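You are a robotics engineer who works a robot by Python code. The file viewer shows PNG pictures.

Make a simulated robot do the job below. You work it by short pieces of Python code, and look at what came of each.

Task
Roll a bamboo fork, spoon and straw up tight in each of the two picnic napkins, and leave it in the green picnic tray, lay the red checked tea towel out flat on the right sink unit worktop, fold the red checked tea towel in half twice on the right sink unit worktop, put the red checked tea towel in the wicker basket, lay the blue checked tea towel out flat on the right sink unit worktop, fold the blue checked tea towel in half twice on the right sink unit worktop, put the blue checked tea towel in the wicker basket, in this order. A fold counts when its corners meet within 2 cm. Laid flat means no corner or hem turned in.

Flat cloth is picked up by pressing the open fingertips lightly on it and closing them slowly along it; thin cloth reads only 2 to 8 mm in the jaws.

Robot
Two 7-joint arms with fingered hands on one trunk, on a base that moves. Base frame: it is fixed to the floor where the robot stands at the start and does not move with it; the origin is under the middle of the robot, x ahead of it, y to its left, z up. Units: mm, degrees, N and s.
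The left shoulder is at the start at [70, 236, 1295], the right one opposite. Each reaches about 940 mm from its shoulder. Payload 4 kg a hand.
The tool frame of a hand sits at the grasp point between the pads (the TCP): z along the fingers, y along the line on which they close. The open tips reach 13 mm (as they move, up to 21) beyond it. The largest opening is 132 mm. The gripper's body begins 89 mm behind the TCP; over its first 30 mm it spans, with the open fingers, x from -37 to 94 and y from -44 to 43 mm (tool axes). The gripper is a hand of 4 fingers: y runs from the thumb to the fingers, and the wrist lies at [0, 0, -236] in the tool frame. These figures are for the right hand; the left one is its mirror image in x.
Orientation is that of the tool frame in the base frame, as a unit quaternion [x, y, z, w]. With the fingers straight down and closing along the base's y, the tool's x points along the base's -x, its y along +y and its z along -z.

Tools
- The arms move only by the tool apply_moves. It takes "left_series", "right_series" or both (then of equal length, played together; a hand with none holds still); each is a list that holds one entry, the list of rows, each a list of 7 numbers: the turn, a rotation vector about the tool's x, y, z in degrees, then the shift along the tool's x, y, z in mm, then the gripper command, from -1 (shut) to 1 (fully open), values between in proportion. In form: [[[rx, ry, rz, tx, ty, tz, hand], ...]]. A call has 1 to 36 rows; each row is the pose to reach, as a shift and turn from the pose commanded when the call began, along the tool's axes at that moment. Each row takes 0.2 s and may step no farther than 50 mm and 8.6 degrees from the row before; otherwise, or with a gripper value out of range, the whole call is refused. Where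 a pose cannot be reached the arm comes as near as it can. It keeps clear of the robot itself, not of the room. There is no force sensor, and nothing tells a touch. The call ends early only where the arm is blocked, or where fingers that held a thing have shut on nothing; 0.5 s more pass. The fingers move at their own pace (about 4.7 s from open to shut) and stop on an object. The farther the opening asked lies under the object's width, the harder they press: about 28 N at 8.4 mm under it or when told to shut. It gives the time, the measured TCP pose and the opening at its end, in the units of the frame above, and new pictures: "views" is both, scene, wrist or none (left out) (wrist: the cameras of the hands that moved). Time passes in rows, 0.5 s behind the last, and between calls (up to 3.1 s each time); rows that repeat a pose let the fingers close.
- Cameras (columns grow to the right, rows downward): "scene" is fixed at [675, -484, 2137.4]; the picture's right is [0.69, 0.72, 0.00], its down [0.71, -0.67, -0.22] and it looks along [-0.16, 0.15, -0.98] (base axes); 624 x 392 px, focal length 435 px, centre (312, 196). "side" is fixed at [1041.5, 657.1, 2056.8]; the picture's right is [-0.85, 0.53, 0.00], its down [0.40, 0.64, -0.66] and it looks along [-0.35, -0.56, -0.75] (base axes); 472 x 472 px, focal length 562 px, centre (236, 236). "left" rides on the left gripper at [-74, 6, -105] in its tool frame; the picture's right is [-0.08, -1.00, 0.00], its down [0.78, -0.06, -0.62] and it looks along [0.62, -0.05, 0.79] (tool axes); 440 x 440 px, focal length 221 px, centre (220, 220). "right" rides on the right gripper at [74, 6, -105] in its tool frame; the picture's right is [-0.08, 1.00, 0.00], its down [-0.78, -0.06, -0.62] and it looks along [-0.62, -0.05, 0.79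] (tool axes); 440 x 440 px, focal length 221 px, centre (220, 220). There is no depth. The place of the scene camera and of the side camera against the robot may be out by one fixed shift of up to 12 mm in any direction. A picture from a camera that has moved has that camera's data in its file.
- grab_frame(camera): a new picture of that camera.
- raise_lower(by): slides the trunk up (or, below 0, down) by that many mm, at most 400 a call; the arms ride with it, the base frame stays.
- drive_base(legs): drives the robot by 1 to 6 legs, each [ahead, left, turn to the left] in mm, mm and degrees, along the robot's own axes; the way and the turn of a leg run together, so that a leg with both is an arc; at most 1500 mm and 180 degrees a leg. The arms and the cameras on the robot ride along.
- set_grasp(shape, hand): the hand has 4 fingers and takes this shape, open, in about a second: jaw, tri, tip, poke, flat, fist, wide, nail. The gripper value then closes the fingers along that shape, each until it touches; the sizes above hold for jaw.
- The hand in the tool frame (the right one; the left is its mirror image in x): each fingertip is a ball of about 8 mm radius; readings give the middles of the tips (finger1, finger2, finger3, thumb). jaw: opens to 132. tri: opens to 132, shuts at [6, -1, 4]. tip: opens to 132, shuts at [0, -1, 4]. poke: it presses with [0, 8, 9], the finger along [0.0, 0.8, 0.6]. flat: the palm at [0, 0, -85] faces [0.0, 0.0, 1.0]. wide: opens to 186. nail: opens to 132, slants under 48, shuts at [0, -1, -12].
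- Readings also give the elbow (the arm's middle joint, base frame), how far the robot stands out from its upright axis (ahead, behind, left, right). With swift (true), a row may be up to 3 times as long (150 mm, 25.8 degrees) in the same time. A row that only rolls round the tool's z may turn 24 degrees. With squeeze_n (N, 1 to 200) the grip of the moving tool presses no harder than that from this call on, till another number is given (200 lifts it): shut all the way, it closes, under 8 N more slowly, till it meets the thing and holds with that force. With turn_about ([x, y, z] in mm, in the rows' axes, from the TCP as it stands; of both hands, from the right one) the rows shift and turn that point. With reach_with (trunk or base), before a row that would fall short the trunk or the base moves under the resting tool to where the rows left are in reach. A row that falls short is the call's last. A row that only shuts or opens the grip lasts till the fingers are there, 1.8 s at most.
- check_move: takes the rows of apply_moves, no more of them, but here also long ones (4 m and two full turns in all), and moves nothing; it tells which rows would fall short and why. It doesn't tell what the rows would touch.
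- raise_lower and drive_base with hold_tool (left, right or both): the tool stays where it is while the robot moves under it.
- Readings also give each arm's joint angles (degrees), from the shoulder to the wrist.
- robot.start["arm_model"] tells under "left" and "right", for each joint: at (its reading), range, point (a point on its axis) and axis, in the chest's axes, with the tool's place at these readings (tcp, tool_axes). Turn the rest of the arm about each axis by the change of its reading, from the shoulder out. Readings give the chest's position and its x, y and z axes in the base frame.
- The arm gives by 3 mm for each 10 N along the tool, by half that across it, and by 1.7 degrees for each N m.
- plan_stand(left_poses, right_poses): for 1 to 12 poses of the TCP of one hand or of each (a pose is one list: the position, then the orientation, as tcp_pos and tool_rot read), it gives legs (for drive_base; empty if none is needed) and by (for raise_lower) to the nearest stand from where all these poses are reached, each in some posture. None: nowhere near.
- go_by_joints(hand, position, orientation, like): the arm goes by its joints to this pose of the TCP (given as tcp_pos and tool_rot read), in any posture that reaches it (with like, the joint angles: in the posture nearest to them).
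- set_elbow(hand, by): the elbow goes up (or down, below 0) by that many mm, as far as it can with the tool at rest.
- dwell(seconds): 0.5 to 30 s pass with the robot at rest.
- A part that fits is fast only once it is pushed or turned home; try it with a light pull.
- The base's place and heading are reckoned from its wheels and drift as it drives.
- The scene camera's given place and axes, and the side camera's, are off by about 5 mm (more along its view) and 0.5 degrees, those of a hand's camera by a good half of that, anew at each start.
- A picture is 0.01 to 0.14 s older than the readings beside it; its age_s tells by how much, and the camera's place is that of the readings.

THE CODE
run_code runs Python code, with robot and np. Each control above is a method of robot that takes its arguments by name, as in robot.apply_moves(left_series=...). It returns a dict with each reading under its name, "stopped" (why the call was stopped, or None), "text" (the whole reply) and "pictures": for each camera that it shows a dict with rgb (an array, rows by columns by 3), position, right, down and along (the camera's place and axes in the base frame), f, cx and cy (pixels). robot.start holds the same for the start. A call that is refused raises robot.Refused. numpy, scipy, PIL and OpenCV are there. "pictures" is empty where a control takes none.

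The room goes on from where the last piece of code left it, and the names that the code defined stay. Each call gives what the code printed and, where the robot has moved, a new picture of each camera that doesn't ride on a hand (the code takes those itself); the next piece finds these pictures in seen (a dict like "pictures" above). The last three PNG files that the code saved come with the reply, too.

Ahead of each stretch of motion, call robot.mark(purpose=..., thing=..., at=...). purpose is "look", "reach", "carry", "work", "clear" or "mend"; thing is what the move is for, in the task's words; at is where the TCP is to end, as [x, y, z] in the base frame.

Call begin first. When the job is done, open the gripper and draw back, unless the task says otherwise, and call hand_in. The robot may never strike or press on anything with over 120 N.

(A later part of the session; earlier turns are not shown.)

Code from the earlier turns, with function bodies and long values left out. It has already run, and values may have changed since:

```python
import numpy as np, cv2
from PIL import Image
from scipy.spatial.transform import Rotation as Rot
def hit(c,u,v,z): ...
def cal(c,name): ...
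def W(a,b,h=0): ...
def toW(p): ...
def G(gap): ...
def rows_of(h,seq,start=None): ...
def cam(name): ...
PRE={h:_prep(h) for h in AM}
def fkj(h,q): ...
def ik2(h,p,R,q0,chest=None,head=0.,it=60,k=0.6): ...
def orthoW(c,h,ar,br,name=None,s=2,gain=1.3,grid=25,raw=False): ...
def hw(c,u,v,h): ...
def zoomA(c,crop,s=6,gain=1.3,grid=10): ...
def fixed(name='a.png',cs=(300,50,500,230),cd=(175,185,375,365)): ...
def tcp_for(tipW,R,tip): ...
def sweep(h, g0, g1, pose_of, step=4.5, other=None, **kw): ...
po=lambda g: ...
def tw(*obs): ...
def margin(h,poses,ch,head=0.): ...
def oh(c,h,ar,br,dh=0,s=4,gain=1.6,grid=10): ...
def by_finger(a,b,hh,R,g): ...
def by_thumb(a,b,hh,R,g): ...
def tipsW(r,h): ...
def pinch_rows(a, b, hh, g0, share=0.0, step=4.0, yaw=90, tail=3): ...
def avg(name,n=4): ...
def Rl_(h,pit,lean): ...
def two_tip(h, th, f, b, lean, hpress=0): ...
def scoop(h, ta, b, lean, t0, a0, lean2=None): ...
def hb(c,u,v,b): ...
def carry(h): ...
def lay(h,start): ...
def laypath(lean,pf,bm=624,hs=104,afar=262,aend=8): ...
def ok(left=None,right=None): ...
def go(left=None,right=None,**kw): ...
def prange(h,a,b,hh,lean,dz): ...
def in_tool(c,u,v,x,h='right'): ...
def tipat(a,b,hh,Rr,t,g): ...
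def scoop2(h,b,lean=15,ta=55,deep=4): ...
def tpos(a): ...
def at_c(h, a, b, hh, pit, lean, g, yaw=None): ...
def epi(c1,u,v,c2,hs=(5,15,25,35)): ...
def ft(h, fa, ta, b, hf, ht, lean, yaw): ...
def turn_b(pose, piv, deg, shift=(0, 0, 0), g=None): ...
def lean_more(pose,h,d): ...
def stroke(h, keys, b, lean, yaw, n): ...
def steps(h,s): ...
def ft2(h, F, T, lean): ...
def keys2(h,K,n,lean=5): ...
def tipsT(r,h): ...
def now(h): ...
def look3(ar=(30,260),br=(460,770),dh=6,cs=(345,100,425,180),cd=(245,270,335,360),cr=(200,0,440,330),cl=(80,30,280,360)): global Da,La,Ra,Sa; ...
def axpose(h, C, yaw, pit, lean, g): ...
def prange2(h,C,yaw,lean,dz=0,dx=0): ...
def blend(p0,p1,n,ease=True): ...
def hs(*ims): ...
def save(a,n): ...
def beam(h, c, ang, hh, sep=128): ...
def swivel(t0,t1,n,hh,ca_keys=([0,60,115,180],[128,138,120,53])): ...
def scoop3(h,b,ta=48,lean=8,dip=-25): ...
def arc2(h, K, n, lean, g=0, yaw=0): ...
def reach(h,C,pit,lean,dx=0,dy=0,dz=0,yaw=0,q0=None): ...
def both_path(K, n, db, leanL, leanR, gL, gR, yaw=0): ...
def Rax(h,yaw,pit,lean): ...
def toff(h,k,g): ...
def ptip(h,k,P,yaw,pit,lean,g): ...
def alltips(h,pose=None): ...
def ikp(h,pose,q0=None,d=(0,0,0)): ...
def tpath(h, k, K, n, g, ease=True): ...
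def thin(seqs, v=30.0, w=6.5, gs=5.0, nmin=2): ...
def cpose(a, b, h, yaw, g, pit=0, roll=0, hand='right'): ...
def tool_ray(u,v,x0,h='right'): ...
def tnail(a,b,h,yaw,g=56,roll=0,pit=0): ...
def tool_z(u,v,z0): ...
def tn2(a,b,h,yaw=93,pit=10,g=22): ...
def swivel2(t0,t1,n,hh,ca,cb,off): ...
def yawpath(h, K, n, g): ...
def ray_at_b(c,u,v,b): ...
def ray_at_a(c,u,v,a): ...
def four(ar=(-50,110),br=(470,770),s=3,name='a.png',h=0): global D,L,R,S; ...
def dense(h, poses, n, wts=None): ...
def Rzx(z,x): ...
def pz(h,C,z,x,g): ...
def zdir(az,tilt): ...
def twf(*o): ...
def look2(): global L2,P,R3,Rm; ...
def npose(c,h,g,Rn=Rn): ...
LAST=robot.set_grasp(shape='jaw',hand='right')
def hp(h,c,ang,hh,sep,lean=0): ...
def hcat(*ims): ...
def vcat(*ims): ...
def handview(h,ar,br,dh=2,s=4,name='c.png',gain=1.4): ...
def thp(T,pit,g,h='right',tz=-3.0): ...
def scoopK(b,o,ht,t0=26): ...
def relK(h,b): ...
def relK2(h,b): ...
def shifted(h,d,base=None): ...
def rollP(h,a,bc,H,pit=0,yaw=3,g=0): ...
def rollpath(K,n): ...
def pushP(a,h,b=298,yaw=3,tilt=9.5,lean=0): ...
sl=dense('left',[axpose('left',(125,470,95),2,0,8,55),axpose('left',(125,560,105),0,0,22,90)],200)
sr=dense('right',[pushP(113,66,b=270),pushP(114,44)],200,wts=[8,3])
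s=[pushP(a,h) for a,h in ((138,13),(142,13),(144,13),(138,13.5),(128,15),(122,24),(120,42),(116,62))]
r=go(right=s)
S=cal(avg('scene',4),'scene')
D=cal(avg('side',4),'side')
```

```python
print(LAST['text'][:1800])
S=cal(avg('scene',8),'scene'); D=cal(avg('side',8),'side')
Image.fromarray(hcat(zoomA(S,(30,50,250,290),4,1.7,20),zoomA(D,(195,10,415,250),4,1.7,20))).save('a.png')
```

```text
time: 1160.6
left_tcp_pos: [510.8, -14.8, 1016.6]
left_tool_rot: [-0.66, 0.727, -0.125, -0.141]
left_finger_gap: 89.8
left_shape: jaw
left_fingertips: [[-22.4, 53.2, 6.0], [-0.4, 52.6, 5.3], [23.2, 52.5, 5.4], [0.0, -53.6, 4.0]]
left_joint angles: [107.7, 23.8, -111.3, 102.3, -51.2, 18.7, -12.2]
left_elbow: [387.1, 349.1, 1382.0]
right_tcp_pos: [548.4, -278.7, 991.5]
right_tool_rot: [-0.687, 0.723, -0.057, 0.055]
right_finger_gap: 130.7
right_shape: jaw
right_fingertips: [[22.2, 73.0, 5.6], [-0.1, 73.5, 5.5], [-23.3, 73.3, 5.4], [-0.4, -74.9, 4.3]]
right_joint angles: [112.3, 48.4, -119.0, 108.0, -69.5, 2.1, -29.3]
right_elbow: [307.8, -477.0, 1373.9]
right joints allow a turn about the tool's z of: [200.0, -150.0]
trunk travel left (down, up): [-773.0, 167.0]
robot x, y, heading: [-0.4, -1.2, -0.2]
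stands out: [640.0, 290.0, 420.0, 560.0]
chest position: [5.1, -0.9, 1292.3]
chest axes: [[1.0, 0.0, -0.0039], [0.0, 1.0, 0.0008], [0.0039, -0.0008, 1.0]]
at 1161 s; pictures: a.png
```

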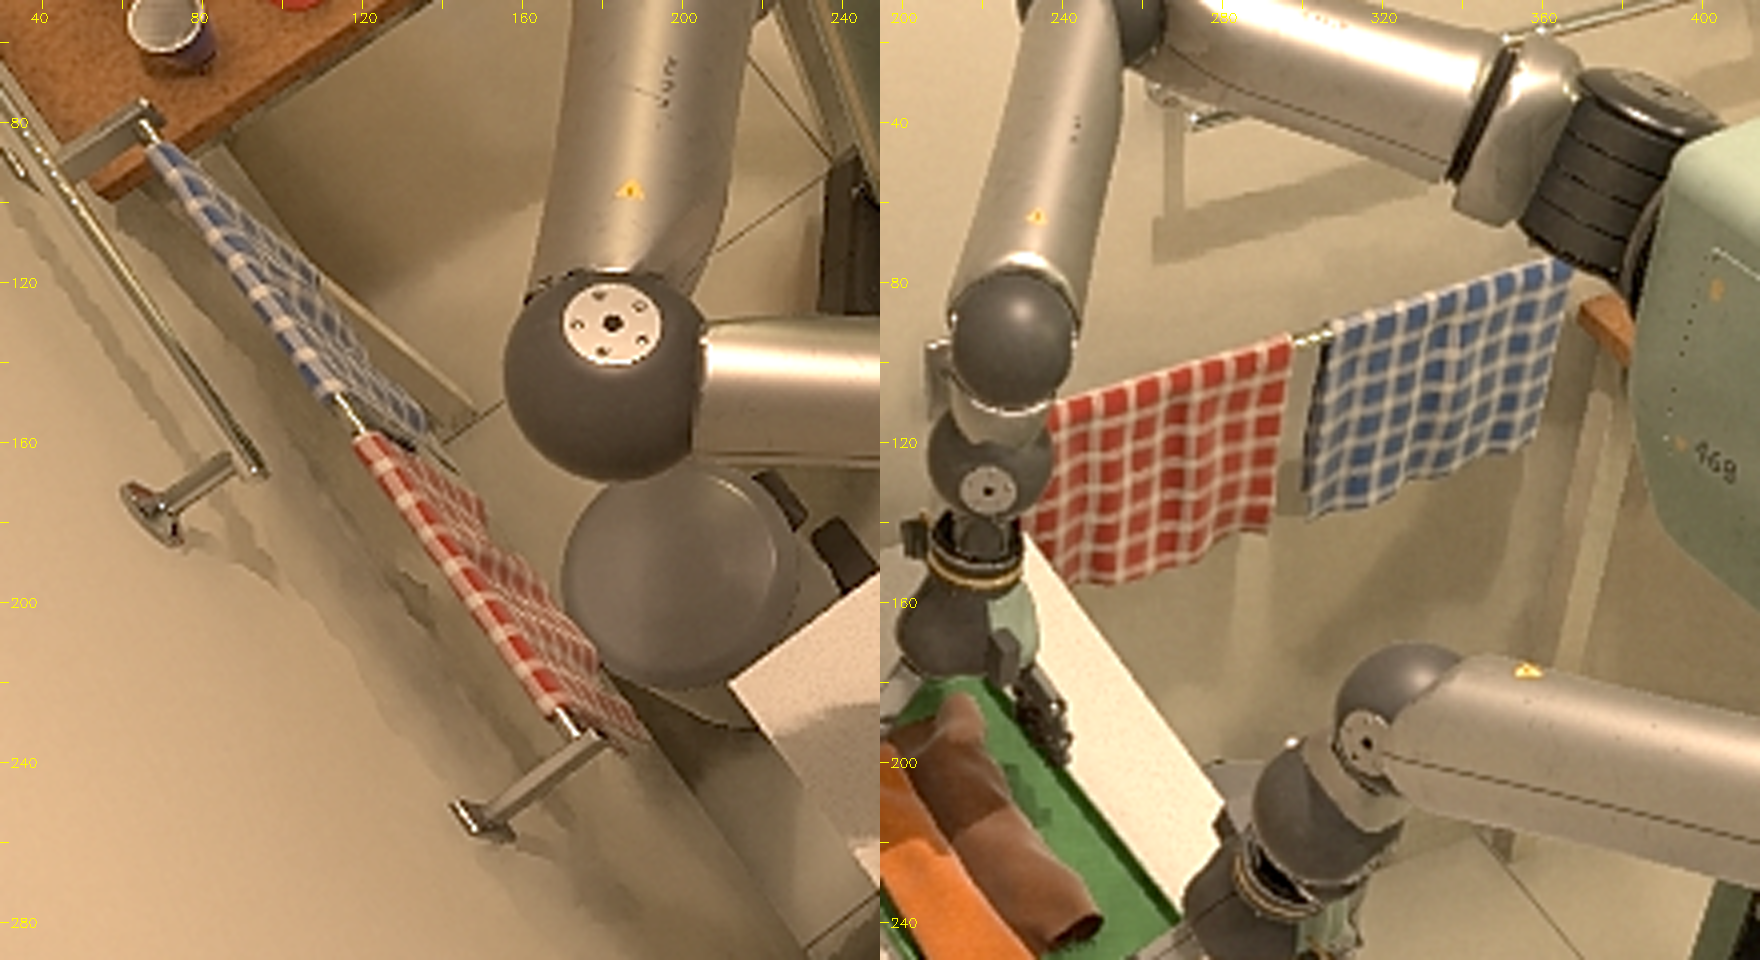

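```python
Image.fromarray(hcat(zoomA(S,(100,130,160,190),10,2.2,10),zoomA(S,(155,195,205,255),10,2.2,10),zoomA(D,(275,85,325,150),10,2.0,10))).save('a.png')
print('blue front L',twf((S,135.5,158),(D,302,139)),'blue top L',twf((S,112,149),(D,307,91)),'red top R',twf((S,120,158),(D,297,94)),'red front R',twf((S,150,172),(D,291,142)),'blue front R',twf((S,109,117),(D,357,120)),'blue top R',twf((S,69,86),(D,367,74)))
print(PRE['left'][7],PRE['right'][7])
print(toW(np.array([0,0,0])), W(0,0,0))
```

```text
blue front L (array([-376.6, -103.9, -204.4]), [18.6, 18.6]) blue top L (array([-361.1, -111.6,   -2.7]), [0.4, 0.4]) red top R (array([-319.3, -107.4,    0.8]), [0.8, 0.8]) red front R (array([-308.7,  -88.9, -190.2]), [8.2, 8.2]) blue front R (array([-582.9,  -89.5, -190.7]), [8.2, 8.2]) blue top R (array([-612. , -106.9,   -0.8]), [2.0, 2.0])
[[ -66.  170.]
 [ -23.  147.]
 [-147.  147.]
 [   2.  144.]
 [ -84.   84.]
 [-115.  115.]
 [-172.  172.]] [[ -66.  170.]
 [ -23.  147.]
 [-147.  147.]
 [   2.  144.]
 [ -84.   84.]
 [-115.  115.]
 [-172.  172.]]
[-385.43989404  524.02012183 -910.        ] [ 331. -560.  910.]
at 1161 s; pictures: a.png
```

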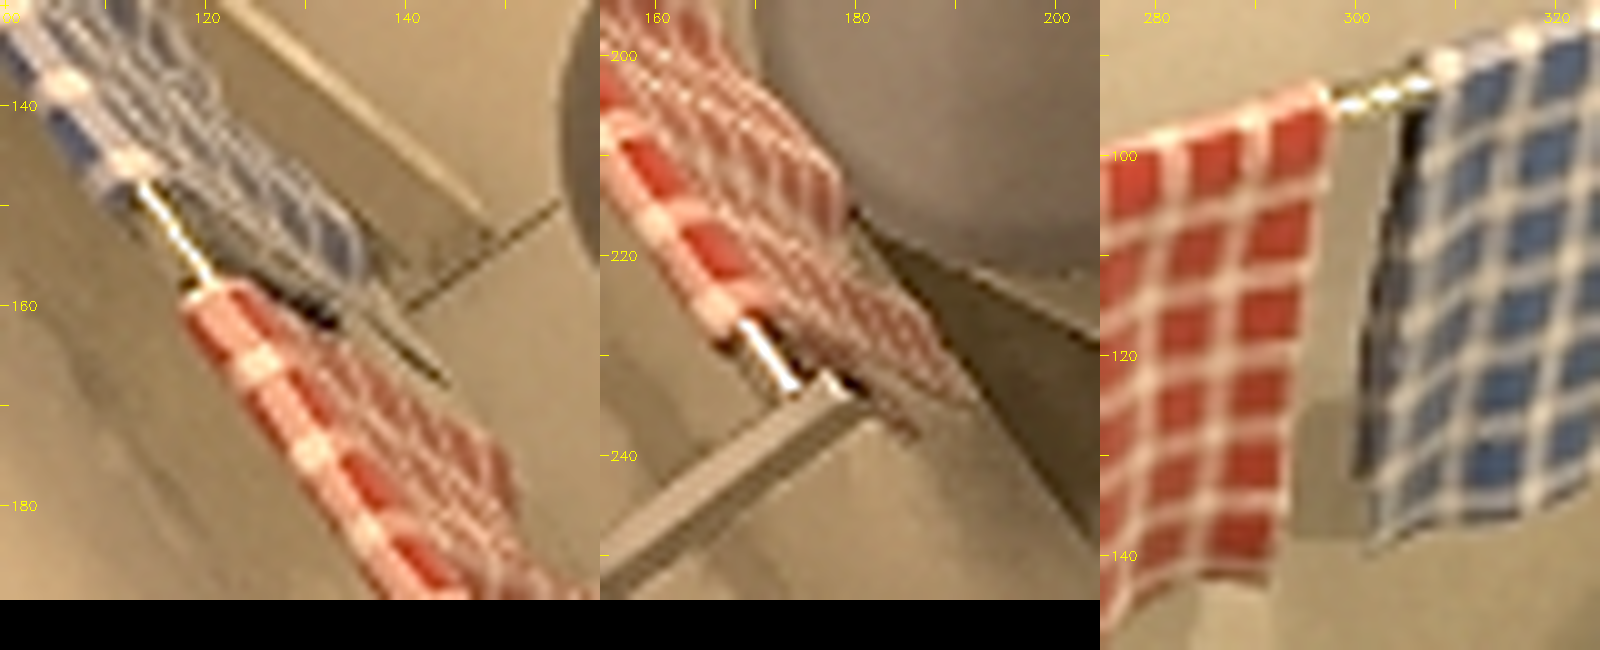

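```python
import inspect
from PIL import Image
for nm in ['scene','side']:
    r=robot.grab_frame(camera=nm)
    p=r['pictures'][nm]
    im=Image.fromarray(p['rgb'].astype(np.uint8))
    im=im.resize((im.width*2,im.height*2),Image.LANCZOS)
    im.save(f'/tmp/{nm}_full.png')
print(r['text'])
```

```text
taken
at 1161 s; pictures: scene_full.png, side_full.png
```

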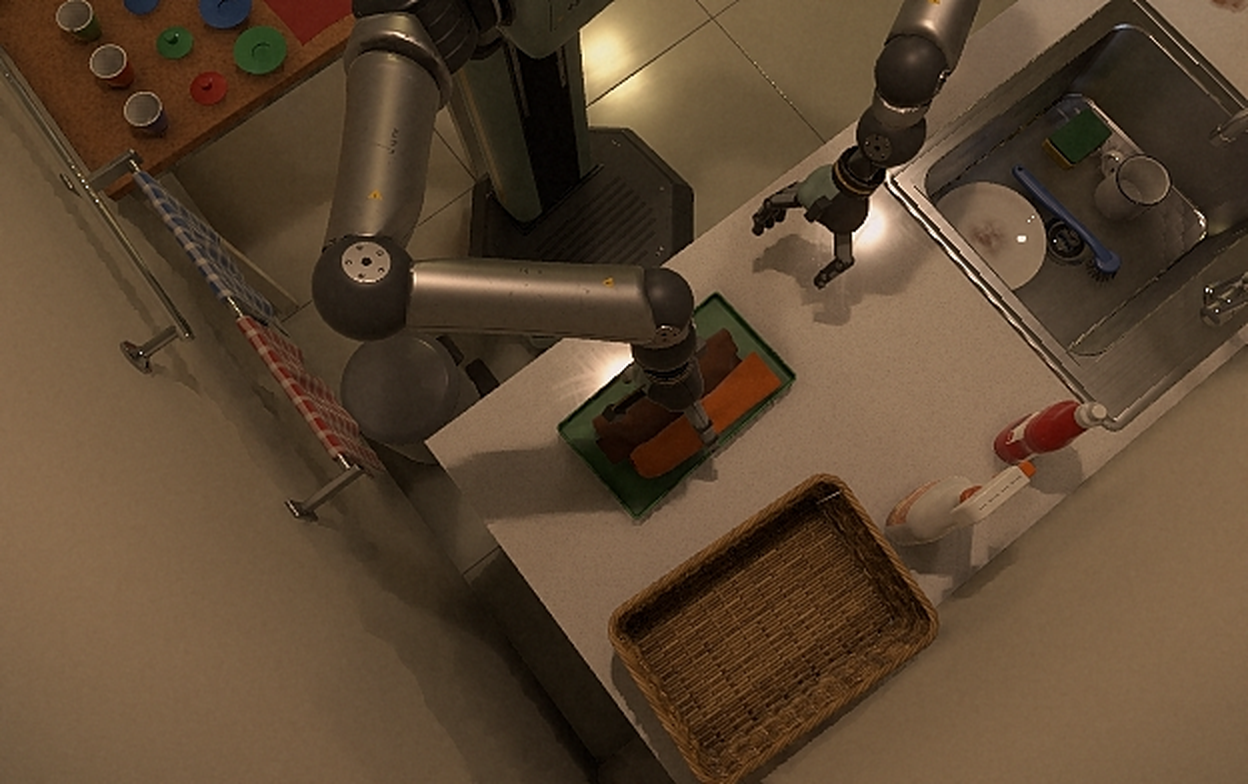

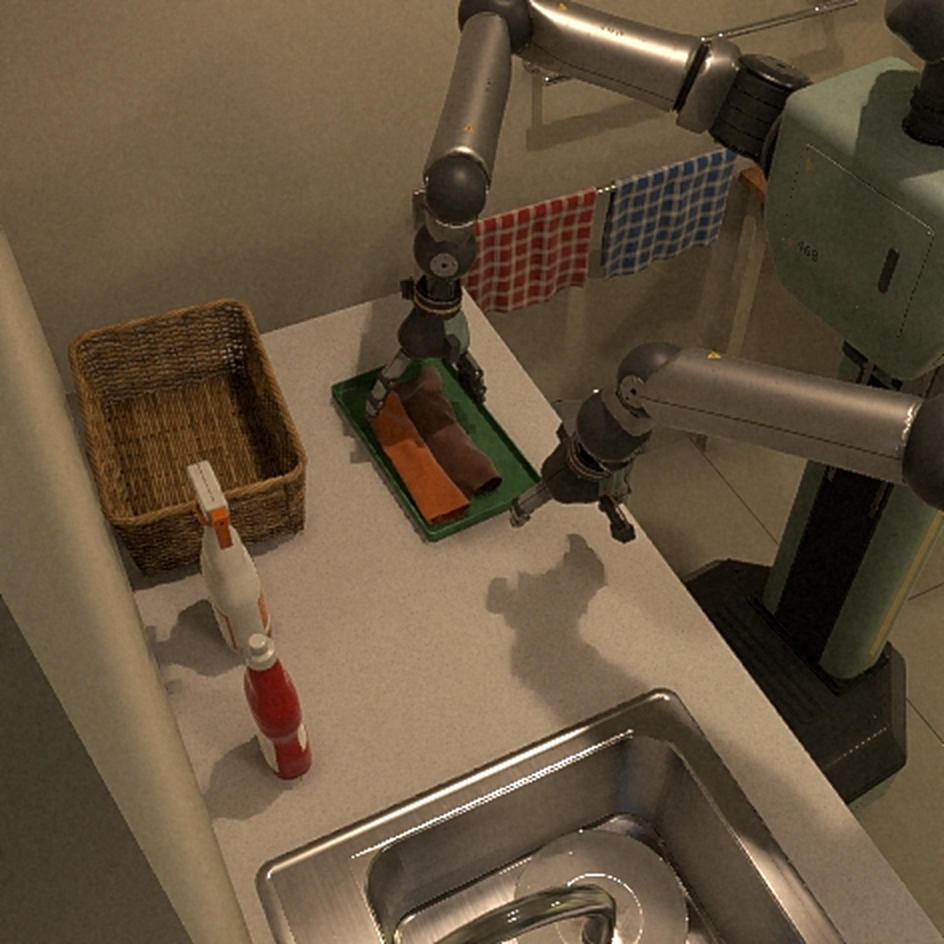

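```python
S=cal(avg('scene',6),'scene'); D=cal(avg('side',6),'side')
Image.fromarray(zoomA(S,(0,0,370,280),5,1.8)).save('a.png')
Image.fromarray(zoomA(D,(195,0,472,420),4,1.5)).save('b.png')
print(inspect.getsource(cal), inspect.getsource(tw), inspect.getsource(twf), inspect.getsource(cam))
```

```text
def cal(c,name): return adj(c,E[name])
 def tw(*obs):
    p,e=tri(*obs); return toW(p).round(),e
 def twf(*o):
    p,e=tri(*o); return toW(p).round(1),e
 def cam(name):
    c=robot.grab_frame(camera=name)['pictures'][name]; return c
at 1161 s; pictures: a.png, b.png
```

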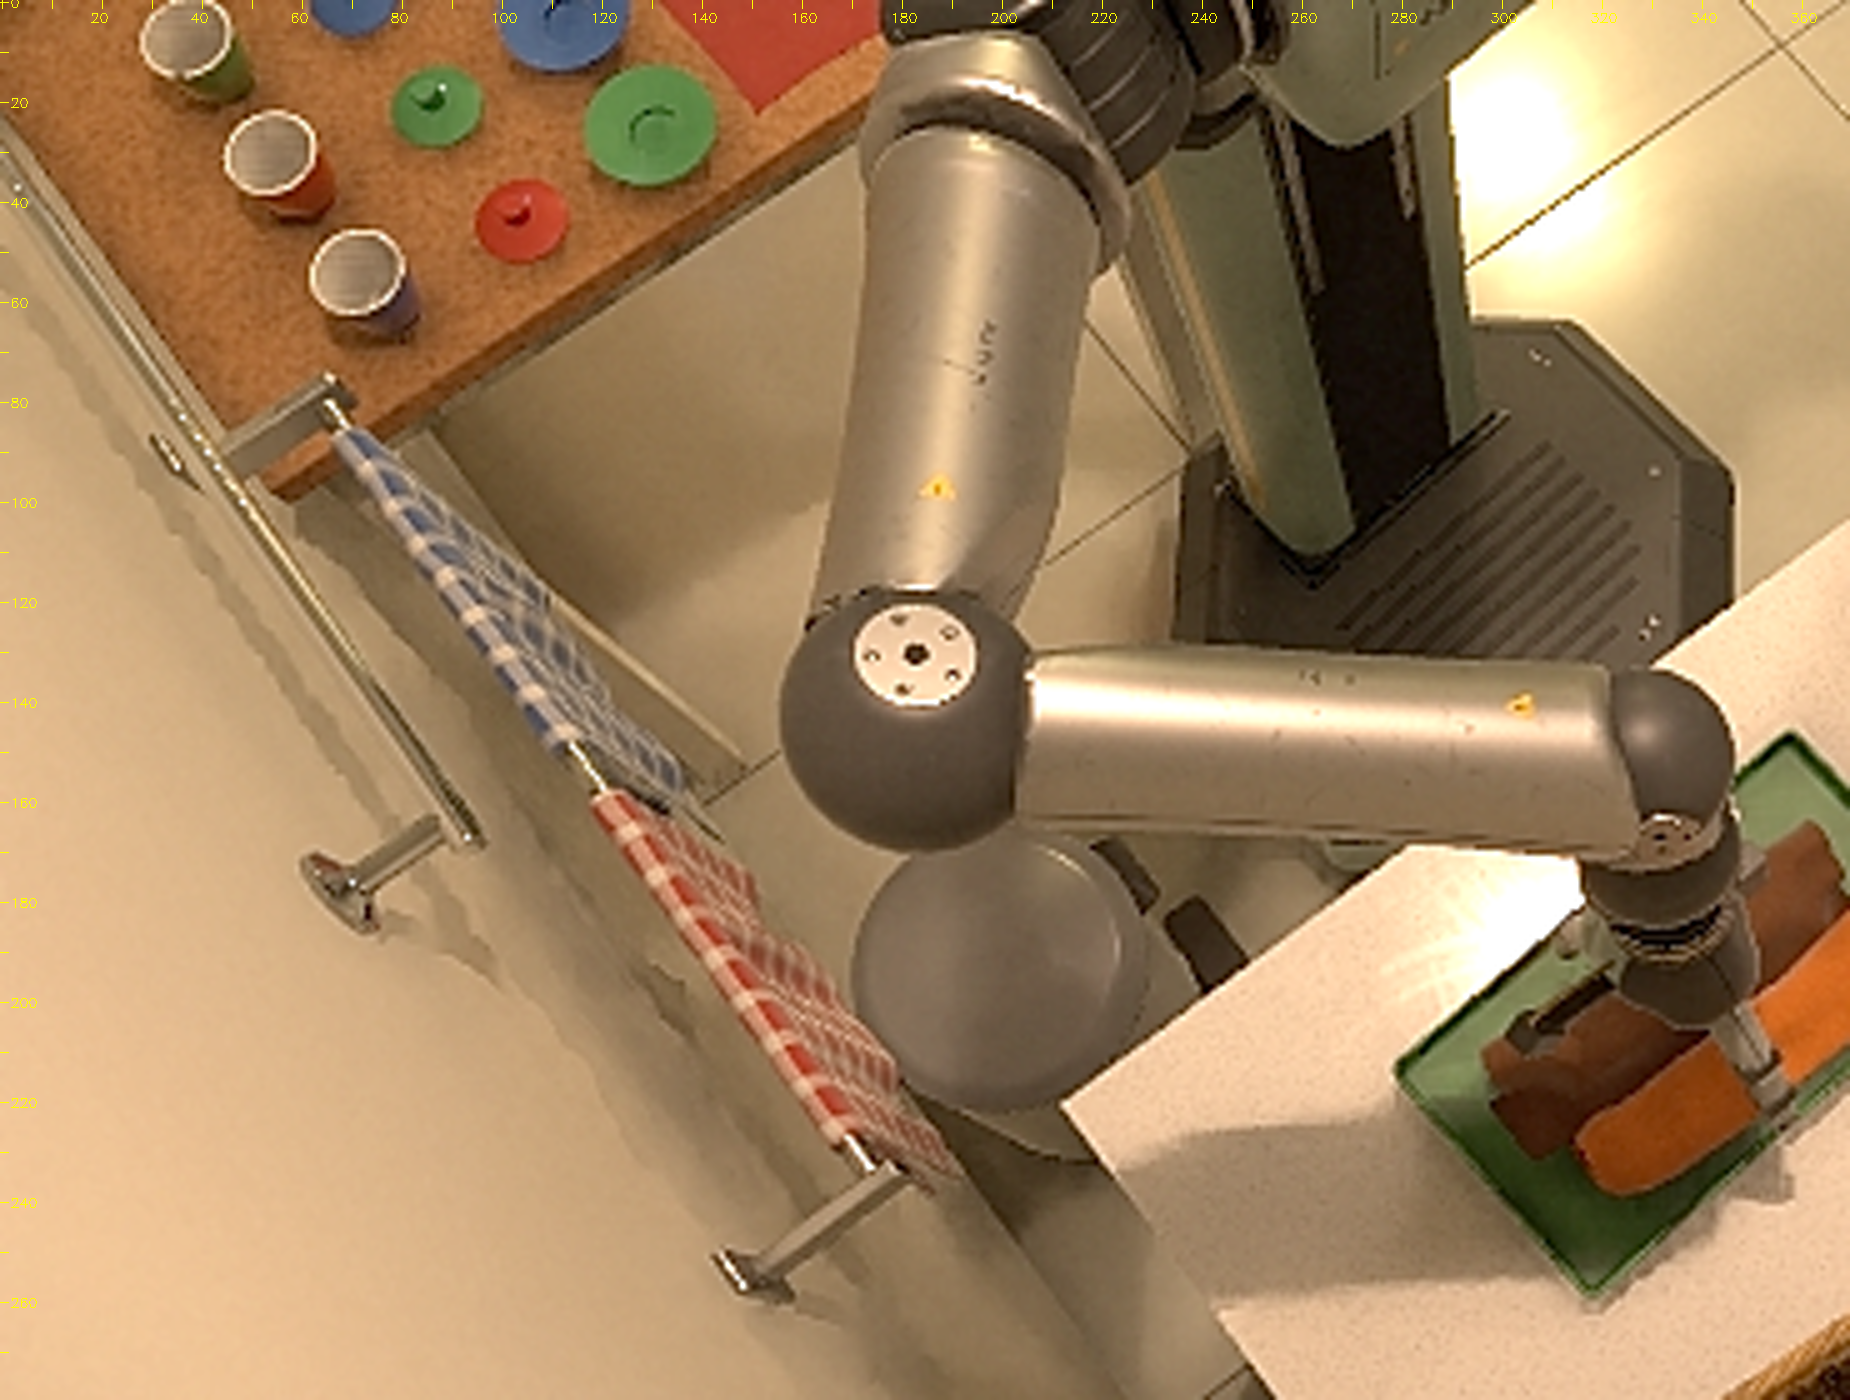

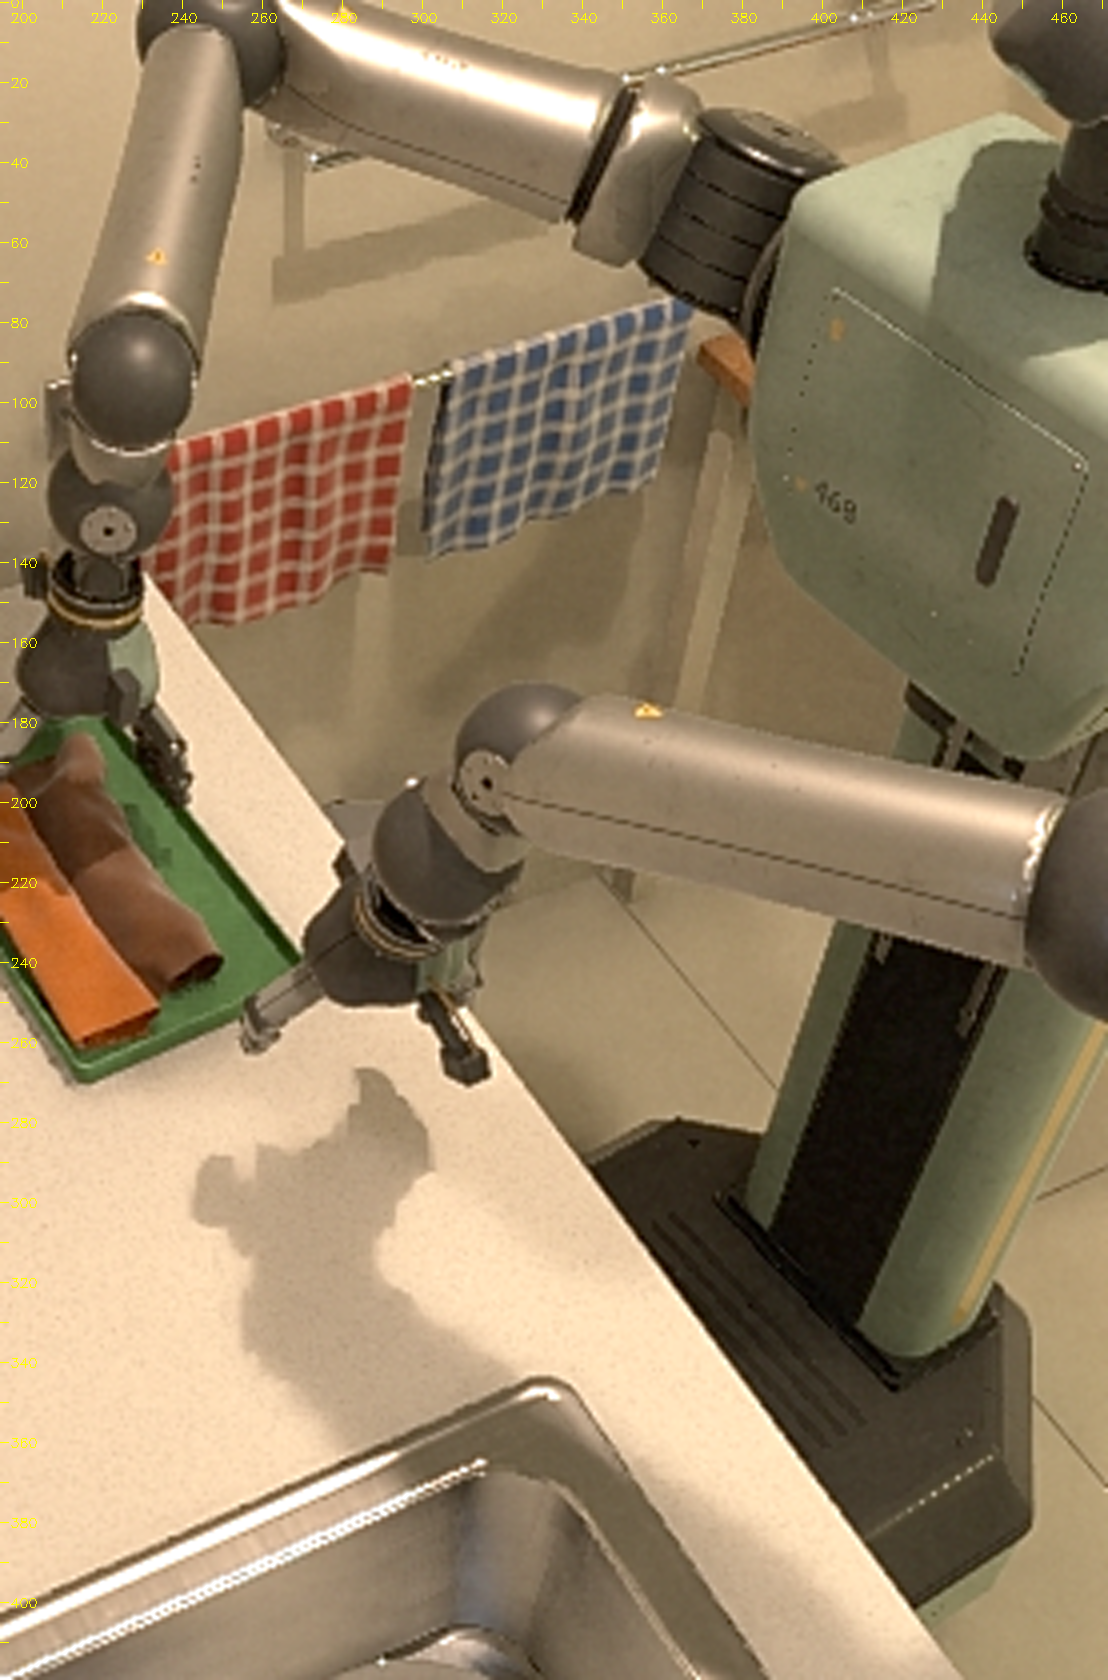

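```python
print('table corner top',tw((S,52,96),(D,369,86)))
print('table edge at z750',[hw(S,u,v,-160) for u,v in[(52,96),(110,58),(175,15)]])
print('leg foot',tw((S,148.5,153),(D,353,224)), hw(S,148.5,153,-910), hw(S,144,167,-910))
for z in (250,350,450): print('bin',z,[hw(S,u,v,z-910) for u,v in[(170,195),(199,221),(229,195),(200,167)]], 'side',hw(D,283,200,z-910))
for z in (100,150,200): print('base',z,[hit(S,u,v,z).round() for u,v in[(313,63),(345,93),(346,120),(237,91),(235,126)]],[hit(D,u,v,z).round() for u,v in[(364,279),(452,332),(452,378)]])
for h in('left','right'):
    q=np.array(LAST[h+'_joint angles']); p,Rm,P_,J=fkj(h,q); print(h,(P_+np.array(LAST['chest position'])).round(), p+np.array(LAST['chest position']))
print(robot.start['stands out'])
```

```text
table corner top (array([-713., -195., -132.]), [5.5, 5.5])
table edge at z750 [array([-741.8, -200.7, -160. ]), array([-740.2,   35.3, -160. ]), array([-739.8,  312.1, -160. ])]
leg foot (array([-735., -137., -898.]), [1.3, 1.3]) [-739.8 -138.1 -910. ] [-691.1 -197.8 -910. ]
bin 250 [array([-390.2, -141.5, -660. ]), array([-213.9, -106.3, -660. ]), array([-227.8,   66.2, -660. ]), array([-414.2,   38.3, -660. ])] side [-379.2 -231.9 -660. ]
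bin 350 [array([-351.7, -128.1, -560. ]), array([-184.7,  -94.8, -560. ]), array([-197.8,   68.5, -560. ]), array([-374.4,   42.1, -560. ])] side [-325.4 -147.6 -560. ]
bin 450 [array([-313.1, -114.8, -460. ]), array([-155.4,  -83.3, -460. ]), array([-167.9,   70.9, -460. ]), array([-334.6,   46. , -460. ])] side [-271.6  -63.4 -460. ]
base 100 [array([-157.,  302.,  100.]), array([ 76., 304., 100.]), array([183., 205., 100.]), array([-312.,  -83.,  100.]), array([-178., -216.,  100.])] [array([-187., -291.,  100.]), array([-316.,  100.,  100.]), array([-167.,  244.,  100.])]
base 150 [array([-137.,  283.,  150.]), array([ 90., 284., 150.]), array([195., 188., 150.]), array([-288.,  -93.,  150.]), array([-157., -222.,  150.])] [array([-155., -266.,  150.]), array([-281.,  114.,  150.]), array([-136.,  255.,  150.])]
base 200 [array([-116.,  264.,  200.]), array([105., 265., 200.]), array([207., 171., 200.]), array([-264., -103.,  200.]), array([-136., -229.,  200.])] [array([-124., -242.,  200.]), array([-246.,  129.,  200.]), array([-105.,  266.,  200.])]
left [[  72.  164. 1292.]
 [  72.  237. 1292.]
 [ 163.  279. 1322.]
 [ 389.  350. 1382.]
 [ 495.   99. 1310.]
 [ 518.   74. 1239.]
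 [ 516.   54. 1188.]] [ 509.41225913  -12.96348673 1019.5335922 ]
right [[  72. -161. 1293.]
 [  72. -234. 1293.]
 [ 136. -312. 1320.]
 [ 310. -476. 1375.]
 [ 493. -273. 1306.]
 [ 508. -275. 1229.]
 [ 517. -276. 1175.]] [ 547.20328327 -277.64113707  995.87071557]
[590.0, 290.0, 320.0, 580.0]
at 1161 s; pictures: none, as the robot has not moved
```

```python
def rp(h,C,up,lean,g): return axpose(h,C,-90,-90-up,lean,g)
def chestat(x,y,head,z): return np.array([x+5*np.cos(np.radians(head)),y+5*np.sin(np.radians(head)),z])
def track(h,poses,q0,chests,heads,k=0.6,it=25):
    out=[];q=np.array(q0,float)
    for P,c,hd in zip(poses,chests,heads):
        q,e,pp,m=ik2(h,P[0],P[1],q,c,hd,it=it,k=k); out.append((q.copy(),e,pp,m))
    return out
rng=np.random.default_rng(0)
def sols(h,P,ch,hd,n=25):
    rg=PRE[h][7]; res=[]
    for i in range(n):
        q0=rg[:,0]+rng.random(7)*(rg[:,1]-rg[:,0]); q,e,pp,m=ik2(h,P[0],P[1],q0,ch,hd,it=90,k=0.0 if i%2 else 0.6)
        if e<2: res.append((q,pp,m))
    return res
for z in (1293,1150,1000):
  for up in (0,25):
    ch=chestat(0,0,-96,z)
    for h,a in(('left',-113),('right',-277)):
        rs=sols(h,rp(h,(a,-100,-200),up,0,40),ch,-96)
        rs.sort(key=lambda r:-r[2])
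        print(z,up,h,len(rs))
        for q,pp,m in rs[:3]: print('    ',q.round(),round(m),'elb',toW(pp[3]).round(),'wr',toW(pp[4]).round())
```

```text
1293 0 left 16
     [  10.   13.  -42.   40.   46.   28. -133.] 36 elb [-89. 369.  49.] wr [-140.  210. -178.]
     [  10.   13.  -42.   40.   46.   28. -133.] 36 elb [-89. 369.  49.] wr [-140.  210. -178.]
     [  11.   14.  -48.   38.   50.   25. -128.] 34 elb [-89. 361.  51.] wr [-139.  212. -182.]
1293 0 right 0
1293 25 left 0
1293 25 right 0
1150 0 left 16
     [   4.   35.  -50.   86.   48.   -1. -142.] 30 elb [ 33. 409. -55.] wr [-112.  219. -204.]
     [  -0.   32.  -42.   87.   42.    2. -146.] 26 elb [ 19. 427. -65.] wr [-114.  219. -201.]
     [  -1.   31.  -39.   88.   40.    3. -147.] 25 elb [ 15. 432. -68.] wr [-115.  219. -200.]
1150 0 right 12
     [  28.  -14.  -93.   39.   73.  -24. -139.] 9 elb [-504.  298.  -49.] wr [-298.  212. -222.]
     [  28.  -14.  -92.   39.   73.  -23. -140.] 9 elb [-504.  300.  -50.] wr [-297.  213. -221.]
     [  25.  -15.  -85.   41.   72.  -17. -144.] 8 elb [-502.  310.  -55.] wr [-290.  216. -216.]
1150 25 left 14
     [   7.   12.  -30.   52.   51.   47. -137.] 33 elb [-93. 382. -97.] wr [-152.  184. -289.]
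     [   7.   12.  -31.   51.   52.   46. -136.] 32 elb [-93. 380. -97.] wr [-152.  184. -291.]
     [  11.   13.  -40.   46.   63.   42. -127.] 21 elb [-91. 363. -92.] wr [-155.  184. -301.]
1150 25 right 0
1000 0 left 13
     [   5.   48.  -46.  114.   46.  -21. -149.] 23 elb [  95.  407. -156.] wr [ -99.  214. -227.]
     [  33.   57.  -86.  112.   65.  -29. -140.] 19 elb [124. 328. -90.] wr [ -89.  210. -232.]
     [  -3.   41.  -33.  115.   37.  -18. -153.] 19 elb [  67.  437. -184.] wr [-102.  216. -225.]
1000 0 right 11
     [  83.   -7. -129.   89.   -7.  -99.  -45.] 16 elb [-553.  116.   31.] wr [-332.  129. -143.]
     [  83.   -7. -129.   89.   -6.  -99.  -46.] 16 elb [-553.  116.   32.] wr [-333.  129. -143.]
     [  82.   -7. -125.   89.  -19.  -99.  -36.] 16 elb [-555.  117.   25.] wr [-323.  128. -135.]
1000 25 left 11
     [   8.   36.  -51.   91.   61.   13. -143.] 23 elb [  36.  390. -200.] wr [-124.  193. -324.]
     [  10.   37.  -55.   90.   64.   12. -142.] 20 elb [  41.  381. -194.] wr [-123.  193. -326.]
     [ -1. -18.  33.  94. -40.  22. 162.] 5 elb [-243.  432. -245.] wr [-104.  196. -310.]
1000 25 right 16
     [  24.  -15.  -72.   50.   76.   13. -156.] 8 elb [-500.  311. -205.] wr [-270.  194. -317.]
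     [  24.  -15.  -71.   50.   76.   13. -156.] 8 elb [-500.  312. -205.] wr [-270.  194. -317.]
     [  23.  -15.  -71.   50.   76.   14. -157.] 8 elb [-500.  313. -205.] wr [-270.  194. -316.]
at 1161 s; pictures: none, as the robot has not moved
```

```python
import time,itertools
def clearance(pp,P,h):
    # least distance of elbow, forearm, wrist from the cabinet block (a>-30 below the top, b>0, h<45)
    pts=[(pp[2]+(pp[3]-pp[2])*t,55) for t in(0.3,0.6)]+[(pp[3],62)]+[(pp[3]+(pp[4]-pp[3])*t,48) for t in(.25,.5,.75,1)]+[(pp[5],48),(pp[6],42)]
    pts.append((P[0]+P[1].apply([74 if h=='right' else -74,6,-105]),22))
    best=1e9
    for p,r_ in pts:
        w=toW(p); d1=np.linalg.norm([max(0,0-w[0]),max(0,0-w[1]),max(0,w[2]-0)])
        d2=np.linalg.norm([max(0,-15-w[0]),max(0,40-w[1]),max(0,w[2]+70)])
        d3=np.linalg.norm([max(0,85-w[0]),max(0,165-w[1],w[1]-480),max(0,w[2]-45)])
        best=min(best,min(d1,d2,d3)-r_)
    return best
Q0={'left':np.array([10,20,-45,60,50,25,-135.]),'right':np.array([30,0,-70,60,60,10,-140.])}
def evalstand(a0,b0,hd,z,ll,lr,up=20,aa=(-113,-277),hh=-210,k=2.0):
    o=W(a0,b0); ch=chestat(o[0],o[1],hd,z); out=[]
    for h,a,l in(('left',aa[0],ll),('right',aa[1],lr)):
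        P=rp(h,(a,-100,hh),up,l,30); q,e,pp,m=ik2(h,P[0],P[1],Q0[h],ch,hd,it=60,k=k)
        out.append((e,m,clearance(pp,P,h),q,toW(pp[3])))
    return out
t=time.time(); res=[]
for a0,b0,hd,z in itertools.product((-385,-440),(524,450),(-55,-65,-75,-85),(1050,1110,1170,1230)):
    o=evalstand(a0,b0,hd,z,-8,12)
    if o[0][0]<3 and o[1][0]<3: res.append(((a0,b0,hd,z),o))
print(time.time()-t)
res.sort(key=lambda r:-min(r[1][0][1],r[1][1][1],r[1][0][2]/2))
for k_,o in res[:22]: print(k_,'L m',round(o[0][1]),'clr',round(o[0][2]),o[0][3].round(),o[0][4].round(),'| R m',round(o[1][1]),o[1][3].round(),o[1][4].round())
```

```text
1.7212955951690674
(-385, 524, -75, 1110) L m 21 clr 25 [  24.    1.  -67.   41.   63.   23. -129.] [-102.  389. -112.] | R m 13 [  12.    5.  -57.   58.   71.   19. -151.] [-547.  288. -136.]
(-385, 450, -75, 1170) L m 22 clr 28 [  14.   -0.  -55.   38.   62.   39. -130.] [-128.  361.  -72.] | R m 12 [   4.   -6.  -44.   46.   72.   39. -148.] [-505.  277.  -79.]
(-385, 450, -65, 1170) L m 12 clr 28 [  18.  -11.  -51.   27.   51.   50. -137.] [-157.  360.  -54.] | R m 12 [  -2.   -2.  -36.   56.   72.   38. -151.] [-516.  273.  -86.]
(-440, 450, -65, 1170) L m 16 clr 28 [  20.   -7.  -50.   26.   49.   51. -133.] [-184.  358.  -53.] | R m 11 [   5.  -11.  -33.   44.   73.   43. -150.] [-508.  264.  -74.]
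(-440, 524, -65, 1110) L m 15 clr 28 [  29.   -8.  -57.   27.   49.   39. -131.] [-174.  391.  -90.] | R m 11 [  10.    2.  -47.   58.   73.   21. -154.] [-555.  276. -138.]
(-440, 524, -75, 1110) L m 23 clr 28 [  25.    6.  -65.   42.   61.   24. -125.] [-128.  393. -109.] | R m 11 [  17.   -5.  -56.   45.   73.   21. -149.] [-538.  285. -122.]
(-385, 524, -75, 1170) L m 11 clr 28 [  25.  -12.  -27.   19.   35.   60. -151.] [-161.  355.  -34.] | R m 13 [  15.  -10.  -37.   31.   68.   42. -143.] [-467.  297.  -61.]
(-385, 524, -65, 1110) L m 11 clr 28 [  26.  -12.  -58.   27.   51.   38. -135.] [-148.  392.  -91.] | R m 13 [   4.   10.  -45.   68.   71.   20. -155.] [-556.  282. -143.]
(-440, 450, -65, 1110) L m 23 clr 28 [  23.    8.  -75.   52.   61.   22. -129.] [-108.  396. -117.] | R m 10 [   1.    0.  -47.   67.   74.   26. -161.] [-572.  254. -146.]
(-385, 450, -55, 1110) L m 16 clr 28 [  24.   -7.  -80.   39.   59.   26. -129.] [-120.  395. -109.] | R m 10 [ -12.    8.  -34.   82.   72.   29. -162.] [-570.  260. -143.]
(-440, 450, -55, 1110) L m 19 clr 28 [  26.   -4.  -78.   38.   57.   28. -125.] [-149.  395. -105.] | R m 9 [  -6.    3.  -37.   75.   74.   28. -163.] [-575.  251. -148.]
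(-385, 450, -85, 1170) L m 20 clr 26 [   7.    8.  -49.   50.   64.   36. -133.] [-103.  365.  -82.] | R m 9 [   9.  -14.  -47.   34.   69.   44. -147.] [-483.  285.  -64.]
(-440, 524, -65, 1050) L m 25 clr 20 [  34.    5.  -81.   50.   59.   11. -126.] [ -97.  414. -147.] | R m 8 [  10.   10.  -53.   76.   74.   11. -164.] [-595.  255. -197.]
(-440, 450, -55, 1170) L m 7 clr 28 [  25.  -16.  -39.   16.   21.   62. -157.] [-193.  353.  -27.] | R m 11 [  -2.   -6.  -26.   54.   73.   41. -152.] [-519.  262.  -84.]
(-385, 524, -55, 1050) L m 10 clr 28 [  32.  -13.  -81.   35.   55.   19. -128.] [-122.  416. -137.] | R m 7 [  -6.   19.  -37.   91.   71.   14. -165.] [-593.  263. -195.]
(-440, 524, -85, 1110) L m 22 clr 20 [  18.   17.  -57.   55.   62.   21. -130.] [ -97.  394. -119.] | R m 5 [  20.  -18.  -53.   29.   67.   32. -147.] [-505.  305.  -95.]
(-440, 524, -55, 1050) L m 14 clr 28 [  35.   -9.  -79.   34.   53.   22. -124.] [-150.  417. -133.] | R m 5 [   1.   14.  -41.   84.   73.   13. -167.] [-598.  253. -201.]
(-440, 450, -75, 1170) L m 23 clr 28 [  16.    4.  -54.   38.   61.   39. -126.] [-153.  362.  -70.] | R m 5 [  10.  -18.  -33.   31.   68.   51. -150.] [-488.  268.  -55.]
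(-385, 524, -85, 1170) L m 20 clr 28 [  19.   -3.  -37.   27.   57.   47. -131.] [-151.  355.  -58.] | R m 4 [  19.  -19.  -28.   22.   52.   57. -155.] [-453.  304.  -37.]
(-385, 450, -75, 1230) L m 8 clr 28 [  20.  -11.  -17.   14.   20.   73. -164.] [-156.  307.   11.] | R m 4 [  13.  -19.   -6.   19.   49.   75. -159.] [-434.  245.    8.]
(-385, 450, -55, 1170) L m 4 clr 28 [  21.  -19.  -42.   18.   26.   61. -157.] [-168.  358.  -31.] | R m 13 [  -9.   -0.  -26.   64.   71.   39. -152.] [-519.  271.  -87.]
(-440, 524, -75, 1170) L m 15 clr 28 [  26.   -8.  -27.   18.   33.   60. -148.] [-187.  354.  -34.] | R m 3 [  21.  -20.  -16.   20.   54.   60. -157.] [-465.  285.  -32.]
at 1161 s; pictures: none, as the robot has not moved
```

```python
def unturn(P,hd,dz=0,o=(0,0)):
    H=Rot.from_euler('z',-hd,degrees=True); return (H.apply(P[0]-[o[0],o[1],0])+[0,0,dz],H*P[1],P[2])
HD=-75
def chain(h,a,l,hd=HD,zl=1110,up=18):
    return [unturn(axpose(h,(a,20,130),-90,-55,l*0.5,60),hd),unturn(axpose(h,(a,-128,42),-90,-60,0,60),hd),unturn(axpose(h,(a,-105,20),-90,-60,0,60),hd),
            unturn(rp(h,(a,-60,-230),up,l,60),hd,1293-zl),unturn(rp(h,(a,-100,-230),up,l,60),hd,1293-zl),unturn(rp(h,(a,-80,-200),up,l,0),hd,1293-zl)]
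CH={h:chain(h,a,l) for h,a,l in(('left',-113,-6),('right',-277,8))}
for h in CH:
    seq=dense(h,CH[h],60,wts=[1]*6); q=np.array(LAST[h+'_joint angles'])
    for i,P in enumerate(seq):
        q,e,pp,m=ik2(h,P[0],P[1],q,LAST['chest position'],0,it=25,k=0.6)
        if i%5==4: print(h,i,round(e,1),round(m),q.round(),'elb',toW(Rot.from_euler('z',HD,degrees=True).apply(pp[3])).round())
print(ok(left=dense('left',CH['left'],36,wts=[1]*6),right=dense('right',CH['right'],36,wts=[1]*6)))
print([hw(S,u,v,-870) for u,v in[(238,179),(233,183),(221,168),(231,178)]],[hit(S,u,v,200).round() for u,v in[(245,97),(262,115),(300,82)]])
```

```text
left 4 0.0 25 [ 105.   35. -104.  119.  -59.   -9.  -17.] elb [127. 327. 454.]
left 9 0.0 14 [  97.   41. -103.  130.  -59.  -43.  -27.] elb [151. 349. 413.]
left 14 0.0 22 [ 80.  43. -96. 122. -34. -55. -62.] elb [159. 366. 332.]
left 19 0.0 44 [ 69.  34. -95. 100. -11. -47. -87.] elb [122. 336. 273.]
left 24 0.0 46 [ 63.  34. -91.  98.  -6. -45. -94.] elb [117. 346. 246.]
left 29 0.0 44 [ 59.  36. -90. 100.  -2. -46. -99.] elb [120. 362. 231.]
left 34 0.0 25 [  42.   27. -102.   83.   59.  -24. -129.] elb [ 59. 389. 138.]
left 39 0.0 16 [  23.    9.  -77.   48.   68.   16. -126.] elb [-69. 414.  65.]
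left 44 0.0 21 [  24.    4.  -70.   41.   63.   22. -127.] elb [-93. 397.  68.]
left 49 0.0 22 [  25.    2.  -68.   38.   62.   23. -126.] elb [-101.  388.   71.]
left 54 0.0 22 [  25.    6.  -72.   46.   62.   18. -128.] elb [-79. 398.  70.]
left 59 0.0 21 [  24.   11.  -75.   57.   63.   13. -132.] elb [-51. 414.  70.]
right 4 0.0 13 [ 117.   32. -118.  128.  -71.  -16.   11.] elb [-630.   54.  513.]
right 9 0.0 10 [ 128.   -7. -128.  130.  -74.  -23.   58.] elb [-419.  133.  578.]
right 14 0.0 5 [ 122.  -16. -135.  123.  -79.  -28.   68.] elb [-369.  142.  537.]
right 19 0.0 4 [ 102.   -0. -134.  101.  -80.  -46.   43.] elb [-436.   60.  436.]
right 24 0.0 3 [  98.   -0. -134.   98.  -81.  -48.   42.] elb [-435.   58.  413.]
right 29 0.0 2 [  98.   -4. -137.   99.  -82.  -47.   48.] elb [-415.   67.  410.]
right 34 0.0 2 [  63.   13. -116.   89.  -57. -113.   -0.] elb [-523.   75.  213.]
right 39 19.5 0 [  63.   -2. -147.   68.  -24. -115.   -9.] elb [-446.  108.  201.]
right 44 0.4 0 [  63.   -1. -147.   67.  -27. -115.   -6.] elb [-450.  103.  205.]
right 49 0.0 0 [  61.   -1. -142.   64.  -41. -115.    5.] elb [-454.  107.  196.]
right 54 3.1 0 [  66.   -0. -147.   70.  -25. -115.   -8.] elb [-452.   95.  217.]
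right 59 18.4 0 [  69.    0. -147.   75.  -22. -115.  -12.] elb [-452.   86.  232.]
right hand would fall short: row 19, 20, 21, 22, 23, 24, 25, 26, 27, 28, 29, 30, 31, 32, 33, 34, 35, 36 (row 19: joint 3, 5 at its end (1 is at the shoulder); short by 5.0 mm and 3.0 degrees; another posture of the arm reaches the last pose; with reach_with the robot looks for a place from which the rows are in reach)
False
[array([-329.5,  144.3, -870. ]), array([-328.2,  112.6, -870. ]), array([-428.4,  110.4, -870. ]), array([-355.2,  119.7, -870. ])] [array([-213.,  -96.,  200.]), array([-88., -99., 200.]), array([-87., 148., 200.])]
at 1161 s; pictures: scene, side
```

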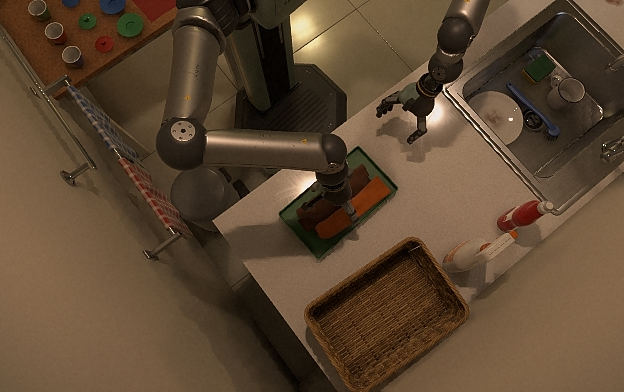

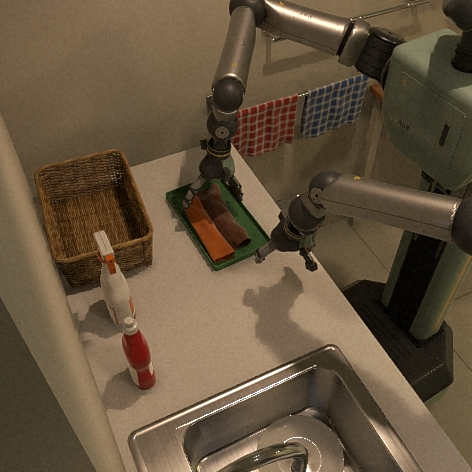

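```python
def chk(**seqs):
    a={h+'_series':[rows_of(h,s)] for h,s in seqs.items()}
    t=robot.check_move(**a)['text']; return 'OK' if t.startswith('every row') else ' '.join(l for l in t.splitlines() if 'fingertips' not in l and not l.startswith('at '))[:230]
def chain(h,a,l,l0,hd=HD,zl=1110,up=18,zd=1293,hr=130,pd=-60):
    return [unturn(axpose(h,(a,20,hr),-90,pd+5,l0,60),hd,1293-zd),unturn(axpose(h,(a,-128,42),-90,pd,l0,60),hd,1293-zd),unturn(axpose(h,(a,-105,20),-90,pd,l0,60),hd,1293-zd),
            unturn(rp(h,(a,-60,-230),up,l,60),hd,1293-zl),unturn(rp(h,(a,-100,-230),up,l,60),hd,1293-zl),unturn(rp(h,(a,-80,-200),up,l,0),hd,1293-zl)]
for hd in(-75,-68,-60):
    for l0,l in((0,8),(10,10),(18,18)):
        print(hd,l0,l,'R',chk(right=dense('right',chain('right',-277,l,l0,hd),36,wts=[1]*6)))
    print(hd,'L',chk(left=dense('left',chain('left',-113,-6,0,hd),36,wts=[1]*6)))
```

```text
-75 0 8 R right hand would fall short: row 11, 12, 13, 14, 15, 16, 17, 18, 19, 20, 21, 22, 23, 24, 25, 26, 27, 28, 29, 30, 31, 32, 33, 34, 35, 36 (row 11: the arm would meet the other arm; short by 26.0 mm and 1.0 degrees; another posture o
-75 10 10 R right hand would fall short: row 19, 23, 24, 25, 26, 34, 35, 36 (row 19: the arm would meet the other arm; short by 13.0 mm and 9.0 degrees; another posture of the arm reaches the last pose; with reach_with the robot looks for a p
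-75 18 18 R right hand would fall short: row 23, 24, 25, 26, 27, 32, 33, 34, 35, 36 (row 23: joint 3, 6 at its end (1 is at the shoulder); short by 5.0 mm and 5.0 degrees; another posture of the arm reaches the last pose; with reach_with the 
-75 L OK
-68 0 8 R right hand would fall short: row 15, 16, 17, 18, 19, 20, 21, 22, 23, 24, 25, 26, 27, 28, 29, 30, 31, 32, 33, 34, 35, 36 (row 15: the arm would meet the other arm; short by 3.0 mm and 0.0 degrees; another posture of the arm reaches
-68 10 10 R right hand would fall short: row 19, 20, 21, 22, 23, 24, 25, 26, 27, 28, 29, 30, 31, 32, 33, 34, 35, 36 (row 19: joint 3, 5 at its end (1 is at the shoulder); short by 8.0 mm and 5.0 degrees; another posture of the arm reaches the
-68 18 18 R right hand would fall short: row 23, 24, 25, 26, 27, 28, 29, 30, 31, 32, 33, 34, 35, 36 (row 23: joint 3, 6 at its end (1 is at the shoulder); short by 11.0 mm and 10.0 degrees; another posture of the arm reaches the last pose; wi
-68 L left hand would fall short: row 27, 28, 29, 30, 31 (row 27: joint 3, 4 at its end (1 is at the shoulder); short by 7.0 mm and 0.0 degrees; another posture of the arm reaches the last pose; with reach_with the robot looks for a pla
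-60 0 8 R right hand would fall short: row 16, 17, 18, 19, 20, 21, 22, 23, 24, 25, 26, 27, 28, 29, 30, 31, 32, 33, 34, 35, 36 (row 16: joint 3, 5 at its end (1 is at the shoulder); short by 7.0 mm and 1.0 degrees; another posture of the arm
-60 10 10 R right hand would fall short: row 6, 7, 10, 11, 19, 20, 21, 22, 23, 24, 25, 26, 27, 28, 29, 30, 31, 32, 33, 34, 35, 36 (row 6: joint 4, 5 at its end (1 is at the shoulder); short by 5.0 mm and 5.0 degrees; another posture of the ar
-60 18 18 R right hand would fall short: row 5, 6, 7, 8, 9, 10, 22, 23, 24, 25, 26, 27, 28, 29, 30, 31, 32, 33, 34, 35, 36 (row 5: joint 4, 5 at its end (1 is at the shoulder); short by 5.0 mm and 3.0 degrees; another posture of the arm reach
-60 L left hand would fall short: row 25, 26, 27, 28, 29, 30, 31, 32, 33, 34, 35 (row 25: the arm can't take that pose from this posture; short by 9.0 mm and 2.0 degrees; another posture of the arm reaches the last pose; with reach_with
at 1161 s; pictures: scene, side
```

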